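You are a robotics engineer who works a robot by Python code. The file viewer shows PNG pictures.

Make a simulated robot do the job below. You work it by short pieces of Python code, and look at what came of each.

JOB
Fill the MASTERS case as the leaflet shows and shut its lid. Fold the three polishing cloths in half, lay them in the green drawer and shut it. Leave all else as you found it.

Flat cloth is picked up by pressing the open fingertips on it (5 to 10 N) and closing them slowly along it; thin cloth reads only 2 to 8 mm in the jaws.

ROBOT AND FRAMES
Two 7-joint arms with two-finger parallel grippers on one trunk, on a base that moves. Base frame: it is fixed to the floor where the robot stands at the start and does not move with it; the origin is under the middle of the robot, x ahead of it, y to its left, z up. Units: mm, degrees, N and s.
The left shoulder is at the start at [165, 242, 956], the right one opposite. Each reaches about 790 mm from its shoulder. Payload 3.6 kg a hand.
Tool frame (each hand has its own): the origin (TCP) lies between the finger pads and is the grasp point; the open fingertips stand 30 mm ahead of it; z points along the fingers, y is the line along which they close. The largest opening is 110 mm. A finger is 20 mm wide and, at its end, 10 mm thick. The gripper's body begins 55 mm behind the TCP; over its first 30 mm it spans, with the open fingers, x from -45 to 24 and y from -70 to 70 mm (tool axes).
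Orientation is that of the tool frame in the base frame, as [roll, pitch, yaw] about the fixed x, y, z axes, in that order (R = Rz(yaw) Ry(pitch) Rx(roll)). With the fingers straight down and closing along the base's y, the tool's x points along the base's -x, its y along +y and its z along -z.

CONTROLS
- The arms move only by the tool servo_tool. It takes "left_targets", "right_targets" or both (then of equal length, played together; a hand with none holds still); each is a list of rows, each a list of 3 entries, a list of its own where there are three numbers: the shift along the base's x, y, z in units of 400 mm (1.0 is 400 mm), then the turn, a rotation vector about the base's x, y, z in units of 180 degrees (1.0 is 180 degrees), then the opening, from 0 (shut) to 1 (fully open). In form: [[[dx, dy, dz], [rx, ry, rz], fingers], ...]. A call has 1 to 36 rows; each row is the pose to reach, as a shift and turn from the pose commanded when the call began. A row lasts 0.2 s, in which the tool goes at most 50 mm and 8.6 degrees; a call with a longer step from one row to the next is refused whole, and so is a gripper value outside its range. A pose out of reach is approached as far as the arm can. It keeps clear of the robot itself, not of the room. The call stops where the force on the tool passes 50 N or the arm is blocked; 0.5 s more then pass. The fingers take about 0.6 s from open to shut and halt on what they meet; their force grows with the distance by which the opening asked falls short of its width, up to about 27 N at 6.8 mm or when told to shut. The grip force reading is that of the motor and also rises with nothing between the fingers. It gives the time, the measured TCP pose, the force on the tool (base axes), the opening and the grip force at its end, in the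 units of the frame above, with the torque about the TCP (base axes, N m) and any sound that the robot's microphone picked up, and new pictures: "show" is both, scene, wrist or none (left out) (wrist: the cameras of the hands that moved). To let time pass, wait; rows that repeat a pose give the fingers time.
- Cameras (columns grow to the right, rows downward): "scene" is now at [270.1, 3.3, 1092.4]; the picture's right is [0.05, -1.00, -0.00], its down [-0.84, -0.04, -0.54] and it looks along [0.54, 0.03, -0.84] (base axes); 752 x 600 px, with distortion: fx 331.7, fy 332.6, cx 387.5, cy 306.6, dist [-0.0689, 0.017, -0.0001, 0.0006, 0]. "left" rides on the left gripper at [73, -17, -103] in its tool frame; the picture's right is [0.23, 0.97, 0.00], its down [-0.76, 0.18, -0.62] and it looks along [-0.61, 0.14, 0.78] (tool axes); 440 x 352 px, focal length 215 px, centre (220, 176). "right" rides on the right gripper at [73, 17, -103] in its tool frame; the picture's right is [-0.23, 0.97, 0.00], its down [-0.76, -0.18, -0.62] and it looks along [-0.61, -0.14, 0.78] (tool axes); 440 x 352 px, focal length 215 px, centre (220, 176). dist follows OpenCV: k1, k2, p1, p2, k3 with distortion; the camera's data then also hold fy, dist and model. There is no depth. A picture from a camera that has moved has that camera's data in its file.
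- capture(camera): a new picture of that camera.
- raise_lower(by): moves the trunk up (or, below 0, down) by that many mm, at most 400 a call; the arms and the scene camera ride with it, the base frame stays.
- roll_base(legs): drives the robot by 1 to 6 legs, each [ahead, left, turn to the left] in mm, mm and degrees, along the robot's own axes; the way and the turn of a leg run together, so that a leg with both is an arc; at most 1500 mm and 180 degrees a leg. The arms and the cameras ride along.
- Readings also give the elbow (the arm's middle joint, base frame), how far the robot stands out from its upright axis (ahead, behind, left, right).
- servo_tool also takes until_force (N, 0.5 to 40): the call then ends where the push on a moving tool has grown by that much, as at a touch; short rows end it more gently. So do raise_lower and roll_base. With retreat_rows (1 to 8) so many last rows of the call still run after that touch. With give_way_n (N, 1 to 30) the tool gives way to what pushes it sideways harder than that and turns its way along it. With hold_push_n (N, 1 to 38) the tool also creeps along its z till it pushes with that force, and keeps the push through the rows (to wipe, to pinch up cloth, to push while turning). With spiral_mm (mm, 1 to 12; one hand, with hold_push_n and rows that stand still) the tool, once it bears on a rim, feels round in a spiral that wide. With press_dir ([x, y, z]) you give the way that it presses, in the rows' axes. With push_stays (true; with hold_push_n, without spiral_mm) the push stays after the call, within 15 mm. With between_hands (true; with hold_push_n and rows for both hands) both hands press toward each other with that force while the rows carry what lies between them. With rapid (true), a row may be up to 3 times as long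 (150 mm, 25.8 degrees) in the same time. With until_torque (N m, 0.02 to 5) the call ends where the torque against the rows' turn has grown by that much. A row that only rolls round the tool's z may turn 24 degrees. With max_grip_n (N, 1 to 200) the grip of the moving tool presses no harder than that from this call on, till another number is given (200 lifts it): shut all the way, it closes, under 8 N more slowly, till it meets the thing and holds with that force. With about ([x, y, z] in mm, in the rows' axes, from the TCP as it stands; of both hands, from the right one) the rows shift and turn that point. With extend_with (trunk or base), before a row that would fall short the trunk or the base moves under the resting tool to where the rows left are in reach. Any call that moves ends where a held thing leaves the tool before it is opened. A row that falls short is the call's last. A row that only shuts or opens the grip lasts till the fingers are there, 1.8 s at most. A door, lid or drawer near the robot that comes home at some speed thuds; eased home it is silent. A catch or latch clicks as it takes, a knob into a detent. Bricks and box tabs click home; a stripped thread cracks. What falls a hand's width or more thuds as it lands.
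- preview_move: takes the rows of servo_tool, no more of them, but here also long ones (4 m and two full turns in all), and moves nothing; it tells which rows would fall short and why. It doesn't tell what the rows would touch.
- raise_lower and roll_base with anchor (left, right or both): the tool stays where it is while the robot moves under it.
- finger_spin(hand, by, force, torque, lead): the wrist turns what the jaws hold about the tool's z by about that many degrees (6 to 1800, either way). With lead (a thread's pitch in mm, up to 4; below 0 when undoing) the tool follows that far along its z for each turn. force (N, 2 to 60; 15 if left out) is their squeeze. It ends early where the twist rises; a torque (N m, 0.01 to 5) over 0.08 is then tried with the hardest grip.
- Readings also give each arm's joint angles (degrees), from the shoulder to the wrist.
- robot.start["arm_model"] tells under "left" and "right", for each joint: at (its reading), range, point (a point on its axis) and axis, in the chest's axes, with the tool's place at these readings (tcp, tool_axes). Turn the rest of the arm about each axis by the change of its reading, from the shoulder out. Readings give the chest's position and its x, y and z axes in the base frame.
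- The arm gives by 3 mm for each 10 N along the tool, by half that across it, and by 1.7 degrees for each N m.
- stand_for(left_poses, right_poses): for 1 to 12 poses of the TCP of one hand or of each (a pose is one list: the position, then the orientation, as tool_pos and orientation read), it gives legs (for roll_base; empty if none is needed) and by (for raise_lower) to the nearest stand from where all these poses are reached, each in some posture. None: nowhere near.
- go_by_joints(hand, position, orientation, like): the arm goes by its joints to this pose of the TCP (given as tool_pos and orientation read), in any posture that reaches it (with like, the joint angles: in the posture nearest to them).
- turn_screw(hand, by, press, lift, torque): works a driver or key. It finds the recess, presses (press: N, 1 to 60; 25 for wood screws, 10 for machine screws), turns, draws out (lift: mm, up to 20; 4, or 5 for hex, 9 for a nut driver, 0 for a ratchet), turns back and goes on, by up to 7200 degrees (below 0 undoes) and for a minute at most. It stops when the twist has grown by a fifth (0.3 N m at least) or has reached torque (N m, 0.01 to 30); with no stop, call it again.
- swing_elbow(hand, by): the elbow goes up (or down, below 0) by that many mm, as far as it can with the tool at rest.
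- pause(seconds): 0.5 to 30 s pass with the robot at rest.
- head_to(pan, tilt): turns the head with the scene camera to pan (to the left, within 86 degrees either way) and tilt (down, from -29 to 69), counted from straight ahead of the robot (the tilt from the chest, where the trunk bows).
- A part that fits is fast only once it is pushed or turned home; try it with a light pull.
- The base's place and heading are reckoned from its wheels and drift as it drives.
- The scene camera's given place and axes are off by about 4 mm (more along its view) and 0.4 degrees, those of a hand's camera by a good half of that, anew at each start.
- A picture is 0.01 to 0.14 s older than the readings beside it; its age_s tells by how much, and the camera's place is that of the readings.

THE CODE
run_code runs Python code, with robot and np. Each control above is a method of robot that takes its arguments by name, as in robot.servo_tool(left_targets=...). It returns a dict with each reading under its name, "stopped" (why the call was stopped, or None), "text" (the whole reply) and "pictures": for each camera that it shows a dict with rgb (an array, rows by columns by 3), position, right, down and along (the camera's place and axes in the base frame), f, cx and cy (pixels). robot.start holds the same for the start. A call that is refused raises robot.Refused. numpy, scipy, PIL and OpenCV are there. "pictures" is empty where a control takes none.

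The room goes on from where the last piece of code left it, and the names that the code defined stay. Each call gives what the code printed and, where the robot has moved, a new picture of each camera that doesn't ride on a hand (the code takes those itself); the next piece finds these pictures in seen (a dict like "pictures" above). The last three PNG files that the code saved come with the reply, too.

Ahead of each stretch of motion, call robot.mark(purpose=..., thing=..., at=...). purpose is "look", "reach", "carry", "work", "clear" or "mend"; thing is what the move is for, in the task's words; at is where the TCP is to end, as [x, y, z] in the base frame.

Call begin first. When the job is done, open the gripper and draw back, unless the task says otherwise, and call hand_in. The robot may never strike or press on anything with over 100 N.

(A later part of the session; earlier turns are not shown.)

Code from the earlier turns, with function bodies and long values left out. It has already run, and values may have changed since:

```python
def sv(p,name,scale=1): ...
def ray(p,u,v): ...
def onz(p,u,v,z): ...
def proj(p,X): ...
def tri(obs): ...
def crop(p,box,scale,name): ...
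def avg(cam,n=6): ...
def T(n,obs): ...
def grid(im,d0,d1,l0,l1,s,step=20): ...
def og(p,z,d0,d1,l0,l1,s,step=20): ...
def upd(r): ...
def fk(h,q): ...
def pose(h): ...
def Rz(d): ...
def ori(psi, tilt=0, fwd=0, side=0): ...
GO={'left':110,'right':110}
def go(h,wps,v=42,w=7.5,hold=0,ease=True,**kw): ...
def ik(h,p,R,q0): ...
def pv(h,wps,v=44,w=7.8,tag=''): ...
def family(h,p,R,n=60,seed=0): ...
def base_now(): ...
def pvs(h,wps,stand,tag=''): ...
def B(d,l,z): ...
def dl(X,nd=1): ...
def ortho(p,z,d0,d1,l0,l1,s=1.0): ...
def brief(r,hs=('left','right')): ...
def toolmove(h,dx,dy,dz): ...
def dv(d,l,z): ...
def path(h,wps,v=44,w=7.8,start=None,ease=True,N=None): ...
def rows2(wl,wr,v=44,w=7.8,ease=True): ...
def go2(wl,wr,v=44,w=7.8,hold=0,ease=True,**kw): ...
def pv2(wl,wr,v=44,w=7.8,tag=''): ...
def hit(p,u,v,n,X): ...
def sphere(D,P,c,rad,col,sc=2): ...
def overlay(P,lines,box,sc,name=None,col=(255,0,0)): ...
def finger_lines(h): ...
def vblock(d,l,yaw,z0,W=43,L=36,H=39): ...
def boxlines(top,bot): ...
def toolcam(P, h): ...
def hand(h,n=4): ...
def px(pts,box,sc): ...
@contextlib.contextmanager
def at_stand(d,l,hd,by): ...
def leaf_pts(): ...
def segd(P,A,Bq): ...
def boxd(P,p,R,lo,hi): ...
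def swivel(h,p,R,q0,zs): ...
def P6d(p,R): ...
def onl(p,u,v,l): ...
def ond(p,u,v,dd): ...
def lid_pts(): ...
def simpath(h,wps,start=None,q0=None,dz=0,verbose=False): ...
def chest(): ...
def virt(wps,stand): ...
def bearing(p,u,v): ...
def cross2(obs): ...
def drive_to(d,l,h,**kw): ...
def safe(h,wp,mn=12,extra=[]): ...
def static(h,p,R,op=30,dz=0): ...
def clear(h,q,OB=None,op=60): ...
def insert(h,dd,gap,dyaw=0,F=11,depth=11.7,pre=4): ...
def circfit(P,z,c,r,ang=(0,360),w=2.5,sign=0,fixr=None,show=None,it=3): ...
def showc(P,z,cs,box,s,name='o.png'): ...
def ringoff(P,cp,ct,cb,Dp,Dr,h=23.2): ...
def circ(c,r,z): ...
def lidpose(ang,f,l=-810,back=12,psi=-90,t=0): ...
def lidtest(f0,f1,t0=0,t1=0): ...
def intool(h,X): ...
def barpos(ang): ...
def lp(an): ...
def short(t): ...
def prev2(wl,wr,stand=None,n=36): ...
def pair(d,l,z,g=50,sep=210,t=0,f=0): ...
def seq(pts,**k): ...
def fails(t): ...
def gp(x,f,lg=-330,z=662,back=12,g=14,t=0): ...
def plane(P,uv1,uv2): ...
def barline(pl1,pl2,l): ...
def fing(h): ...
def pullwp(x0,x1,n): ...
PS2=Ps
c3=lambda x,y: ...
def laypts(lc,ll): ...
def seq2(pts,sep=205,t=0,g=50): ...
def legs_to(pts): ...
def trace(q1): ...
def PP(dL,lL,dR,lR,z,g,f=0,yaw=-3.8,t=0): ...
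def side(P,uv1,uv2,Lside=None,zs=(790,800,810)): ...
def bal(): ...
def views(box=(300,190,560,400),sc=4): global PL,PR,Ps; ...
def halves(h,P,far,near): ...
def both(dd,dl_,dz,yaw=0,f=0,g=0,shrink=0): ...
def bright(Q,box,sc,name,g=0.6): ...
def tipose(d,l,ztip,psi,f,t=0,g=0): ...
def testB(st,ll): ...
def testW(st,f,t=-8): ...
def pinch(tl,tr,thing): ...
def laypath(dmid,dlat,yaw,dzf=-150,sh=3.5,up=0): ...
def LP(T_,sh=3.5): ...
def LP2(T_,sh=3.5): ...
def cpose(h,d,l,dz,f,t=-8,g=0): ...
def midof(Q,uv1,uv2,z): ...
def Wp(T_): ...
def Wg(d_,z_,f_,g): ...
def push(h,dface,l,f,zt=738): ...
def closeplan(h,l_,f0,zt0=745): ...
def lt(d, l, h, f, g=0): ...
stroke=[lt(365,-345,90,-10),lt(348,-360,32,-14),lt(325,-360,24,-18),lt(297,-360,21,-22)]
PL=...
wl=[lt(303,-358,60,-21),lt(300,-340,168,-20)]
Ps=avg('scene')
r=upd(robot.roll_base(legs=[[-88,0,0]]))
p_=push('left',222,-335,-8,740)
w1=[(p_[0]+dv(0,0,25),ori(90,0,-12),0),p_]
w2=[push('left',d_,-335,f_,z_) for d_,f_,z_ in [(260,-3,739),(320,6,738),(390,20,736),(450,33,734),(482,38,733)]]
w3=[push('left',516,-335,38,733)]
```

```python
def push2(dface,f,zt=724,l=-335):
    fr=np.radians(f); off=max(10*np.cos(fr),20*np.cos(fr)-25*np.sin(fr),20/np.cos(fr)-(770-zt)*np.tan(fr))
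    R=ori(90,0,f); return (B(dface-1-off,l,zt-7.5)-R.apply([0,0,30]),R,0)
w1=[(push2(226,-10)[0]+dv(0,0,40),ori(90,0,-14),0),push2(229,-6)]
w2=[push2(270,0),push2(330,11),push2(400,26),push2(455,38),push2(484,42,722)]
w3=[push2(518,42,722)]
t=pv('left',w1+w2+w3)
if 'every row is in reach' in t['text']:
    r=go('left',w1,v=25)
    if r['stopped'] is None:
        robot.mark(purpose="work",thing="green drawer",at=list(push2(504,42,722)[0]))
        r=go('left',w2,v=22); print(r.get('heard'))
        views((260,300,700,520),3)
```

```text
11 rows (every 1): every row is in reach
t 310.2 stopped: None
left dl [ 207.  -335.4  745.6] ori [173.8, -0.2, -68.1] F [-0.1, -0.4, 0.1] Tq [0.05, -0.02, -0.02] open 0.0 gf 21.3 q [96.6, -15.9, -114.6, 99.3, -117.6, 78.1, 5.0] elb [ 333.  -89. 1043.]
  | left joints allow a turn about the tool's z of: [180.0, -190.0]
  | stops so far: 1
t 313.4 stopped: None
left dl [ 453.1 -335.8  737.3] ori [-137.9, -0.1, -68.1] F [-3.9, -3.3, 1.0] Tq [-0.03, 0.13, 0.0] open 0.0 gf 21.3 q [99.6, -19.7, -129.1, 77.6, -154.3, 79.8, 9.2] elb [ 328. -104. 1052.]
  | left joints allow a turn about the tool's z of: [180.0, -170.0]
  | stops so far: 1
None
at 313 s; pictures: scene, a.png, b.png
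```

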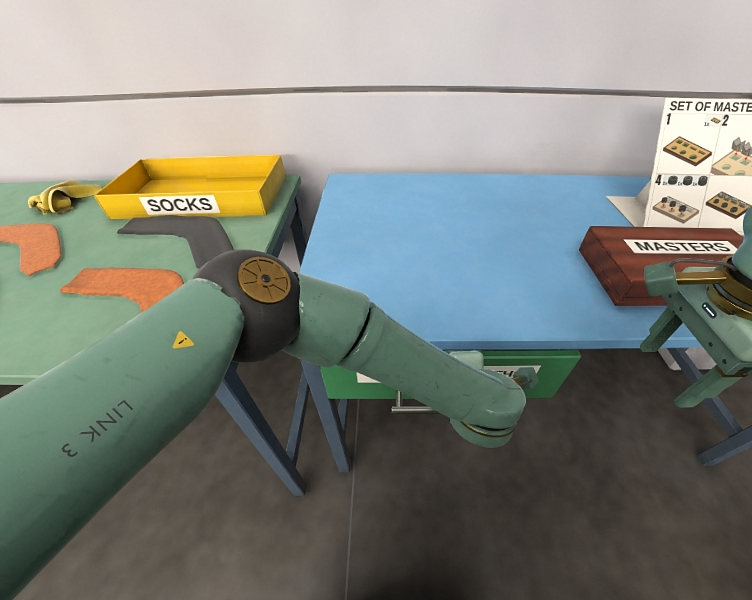

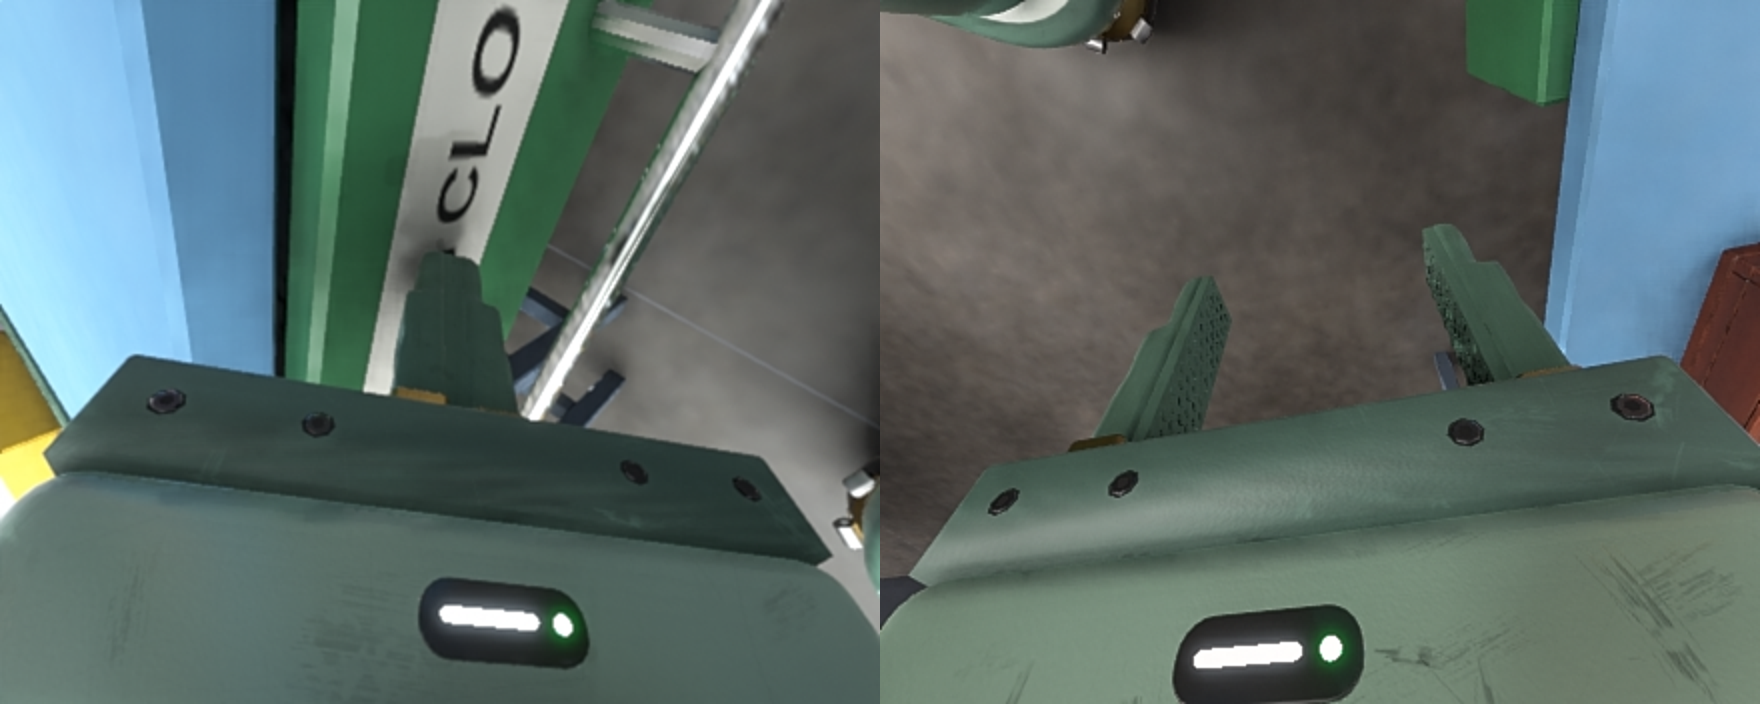

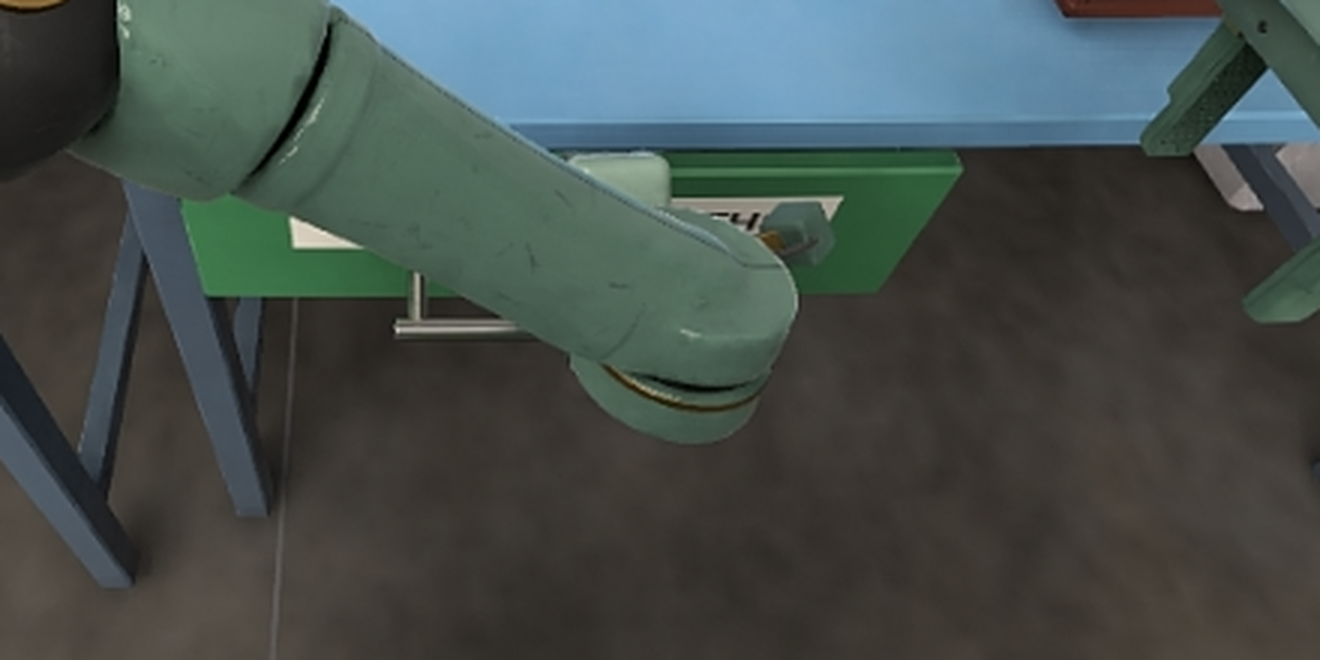

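```python
rows=[[list(dv(4.5*k,0,0)/400),[0,0,0],0.0] for k in range(1,9)]
r=upd(robot.servo_tool(left_targets=rows,until_force=14)); brief(r,('left',)); print(r.get('heard'))
views((260,300,700,520),3)
print('bar',[dl(onz(Ps,410,409,z))[:2] for z in (660,668)])
```

```text
t 315.6 stopped: stopped in row 8 (left hand): the force on the tool changed by as much as was asked; the commanded pose now lies on the row's line, as far along as the tool got
left dl [ 480.7 -334.7  737.1] ori [-138.2, 0.1, -68.2] F [-3.2, -0.6, 2.1] Tq [-0.01, 0.15, 0.08] open 0.0 gf 21.0 q [98.4, -19.0, -128.3, 71.9, -152.1, 75.9, 5.1] elb [ 328.  -99. 1046.]
  | left joints allow a turn about the tool's z of: [180.0, -170.0]
  | heard: click
  | stops so far: 1
  | stopped in row 8 (left hand): the force on the tool changed by as much as was asked; the commanded pose now lies on the row's line, as far along as the tool got
click
bar [array([ 437.4, -262.5]), array([ 433.3, -261.9])]
at 316 s; pictures: scene, a.png, b.png
```

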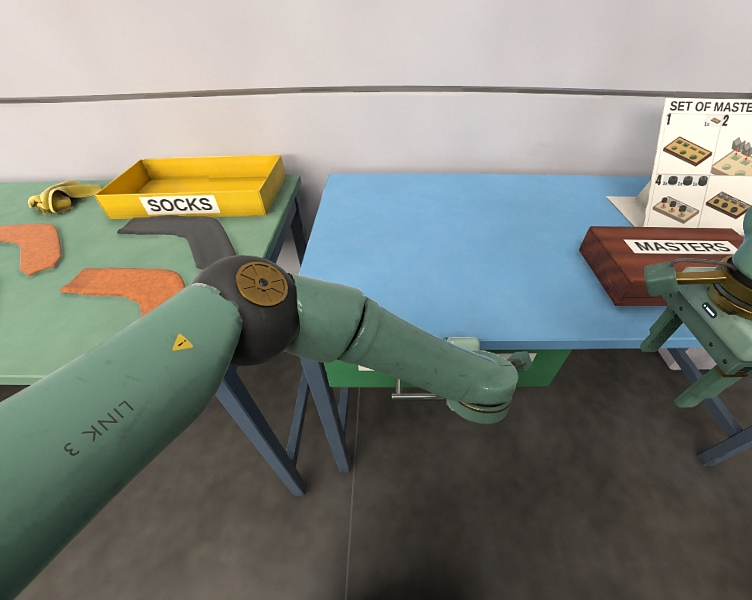

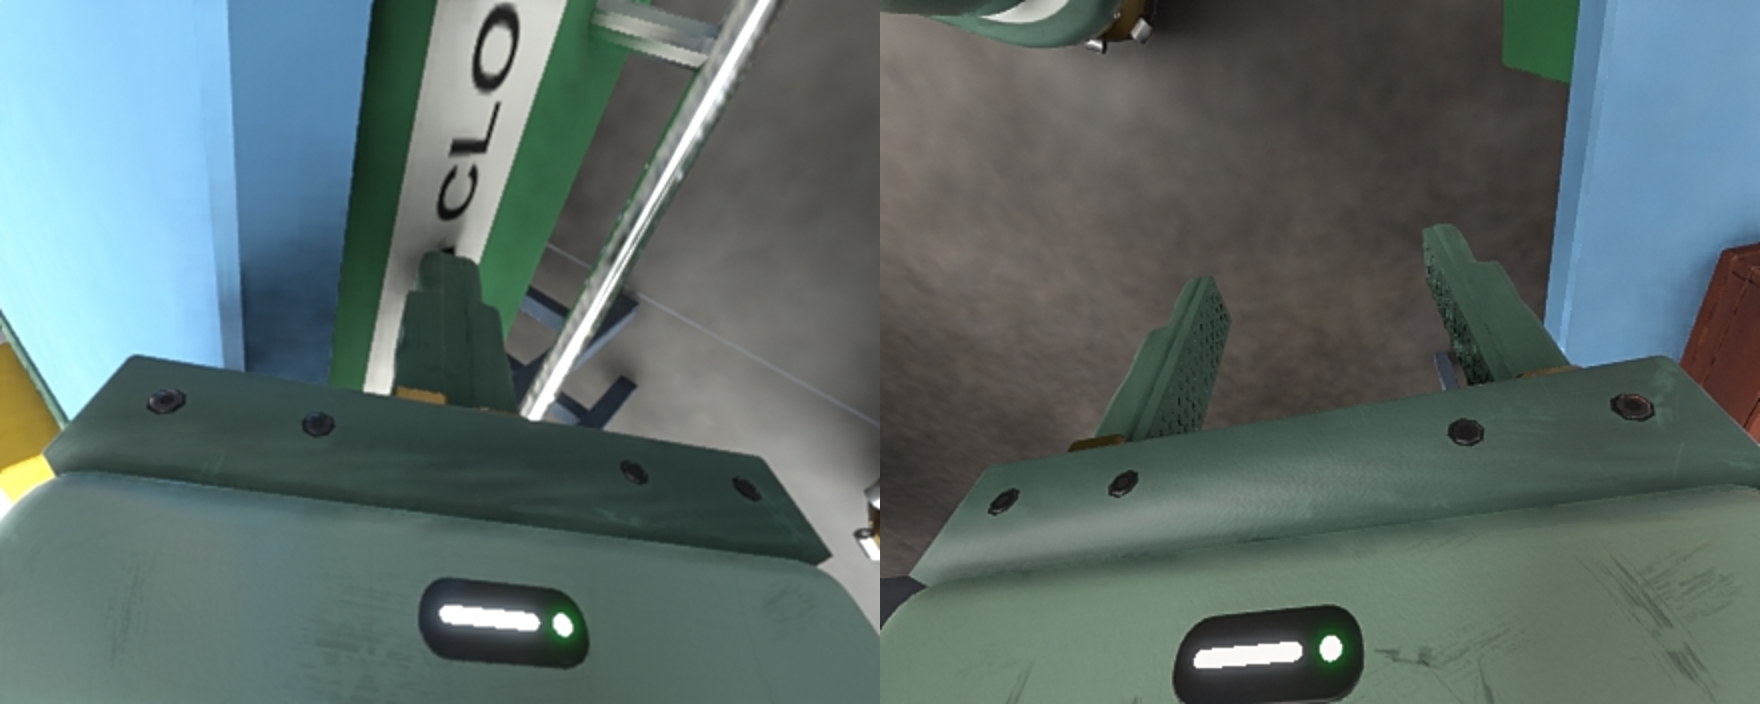

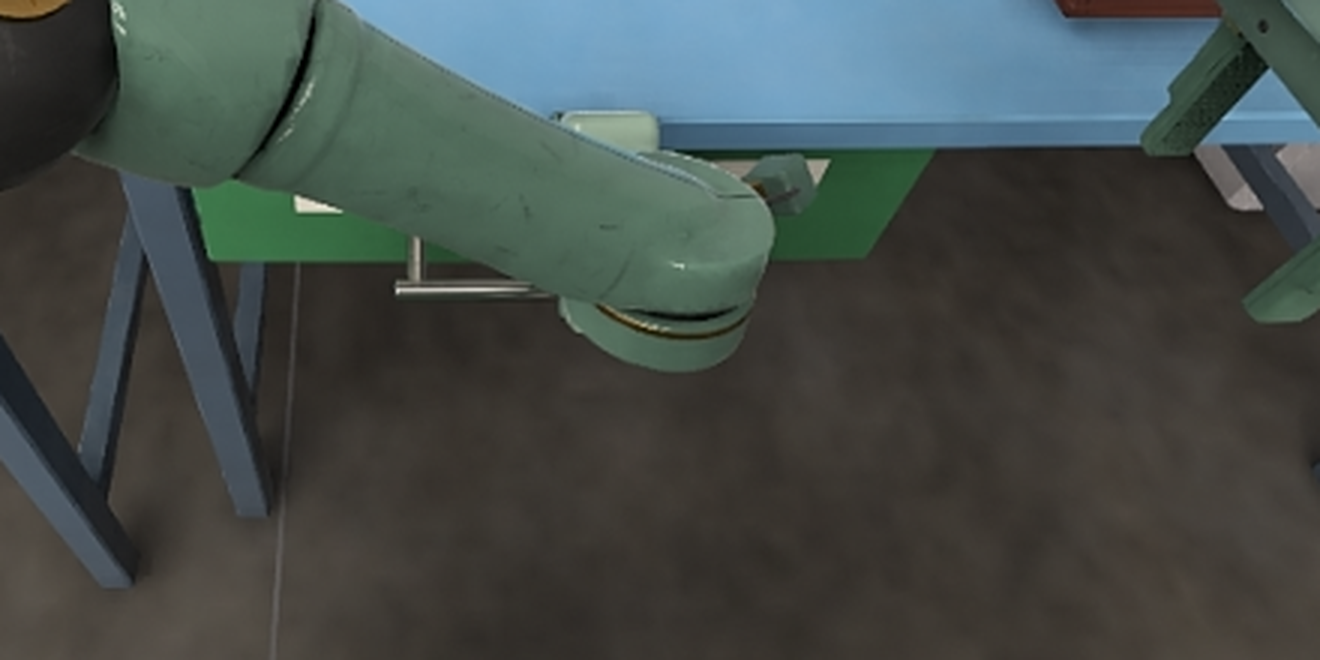

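```python
pl,Rl=pose('left')
wl=[(pl+dv(-45,0,18),Rl,0),(B(385,-260,830),ori(85,0,18),70),(B(360,-60,920),ori(75,0,0),110)]
pr,Rr=pose('right'); wr=[(pr,Rr,110)]
RL_=path('left',wl,42,7.5); RR_=[[[0,0,0],[0,0,0],1.0]]*len(RL_)
t=robot.preview_move(left_targets=RL_,right_targets=RR_)['text']; print(fails(t))
if fails(t)=='OK':
    robot.mark(purpose="clear",thing="green drawer",at=list(wl[-1][0]))
    r=upd(robot.servo_tool(left_targets=RL_,right_targets=RR_)); GO['left']=GO['right']=110; brief(r)
    Ps=avg('scene'); crop(Ps,(280,300,640,440),4,'a.png'); crop(Ps,(560,90,752,330),5,'b.png')
    print('bar',[dl(onz(Ps,410,396.5,z))[:2] for z in (660,668)])
    PR=hand('right'); sv(PR,'c.png',2)
```

```text
OK
t 318.2 stopped: None
left dl [360.8 -59.7 920.3] ori [-179.7, 0.0, -82.6] F [0.0, -0.4, 0.0] Tq [0.05, 0.01, -0.02] open 107.5 gf 0.0 q [129.0, 40.9, -114.7, 125.7, -104.4, 86.8, -50.3] elb [ 281.  208. 1188.]
right dl [ 362.3 -569.9  929.8] ori [-179.8, 0.1, 112.0] F [0.4, 0.4, 0.0] Tq [-0.04, 0.06, 0.0] open 110.0 gf 0.0 q [125.2, 75.5, -108.4, 122.2, -119.1, 108.6, -79.6] elb [ 139. -754. 1122.]
  | left joints allow a turn about the tool's z of: [120.0, -260.0]
  | right joints allow a turn about the tool's z of: [250.0, -90.0]
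  | stops so far: 1
bar [array([ 463.9, -263.9]), array([ 459.5, -263.3])]
at 318 s; pictures: scene, a.png, b.png, c.png
```

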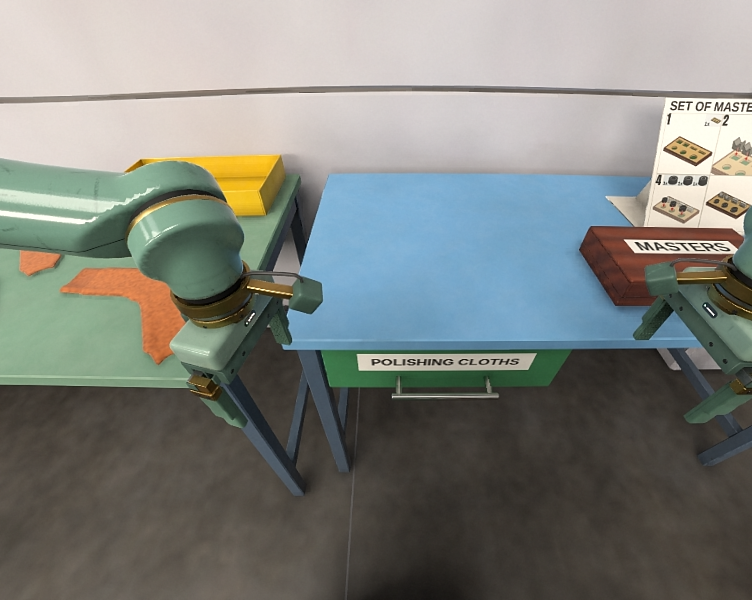

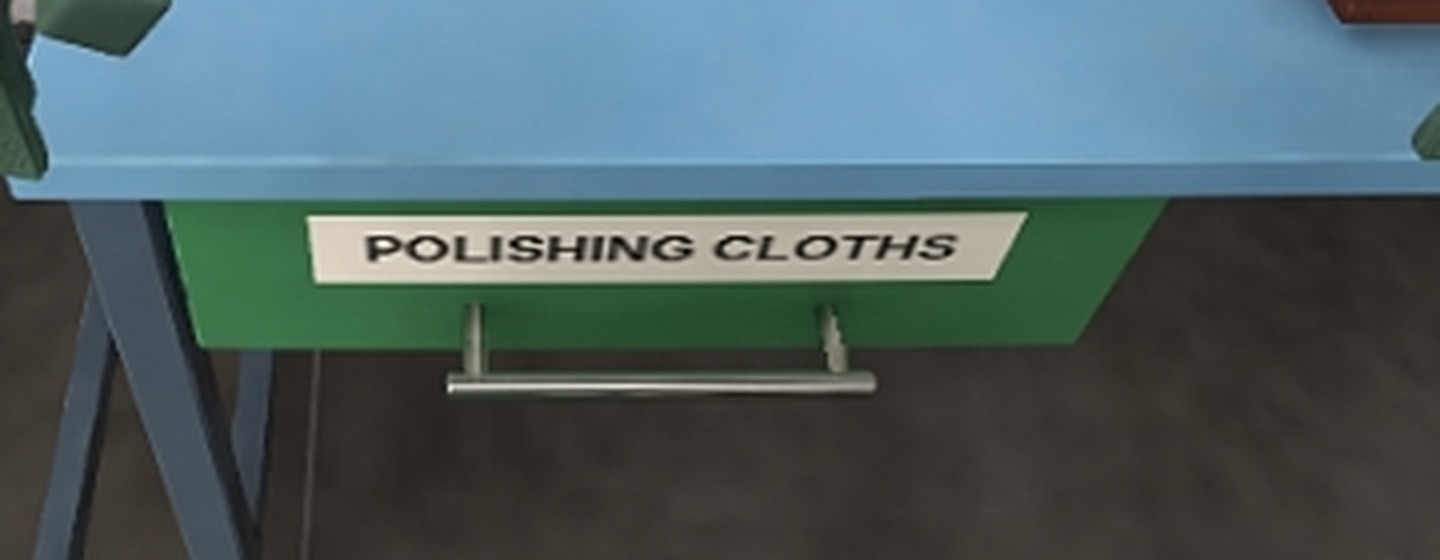

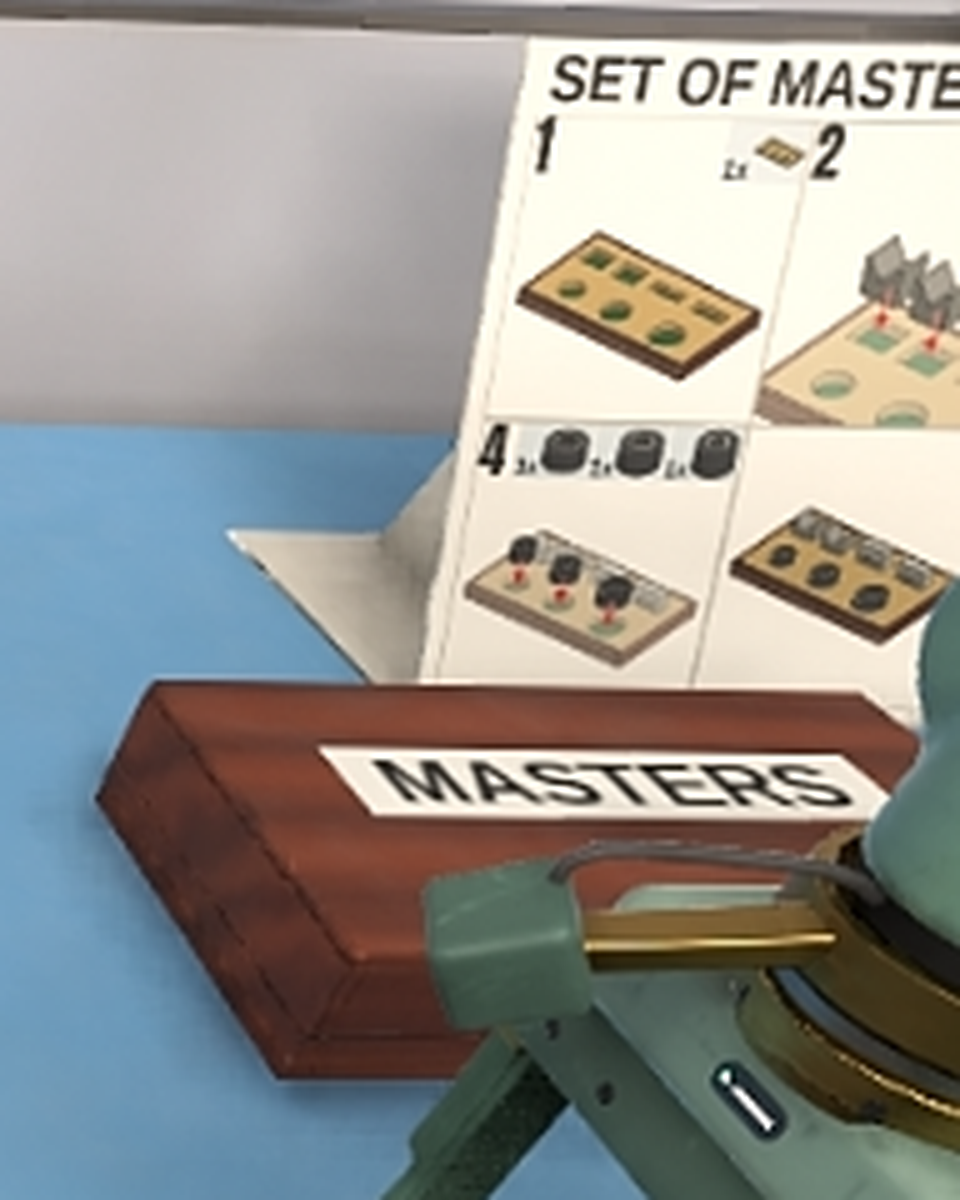

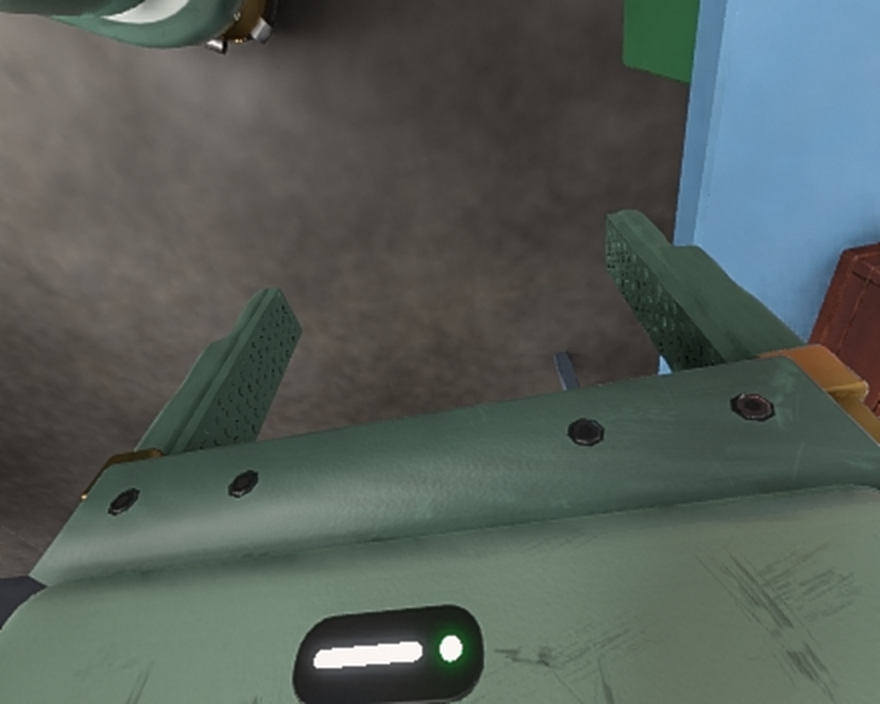

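Request:
hand_in()

```text
Handed in.
```

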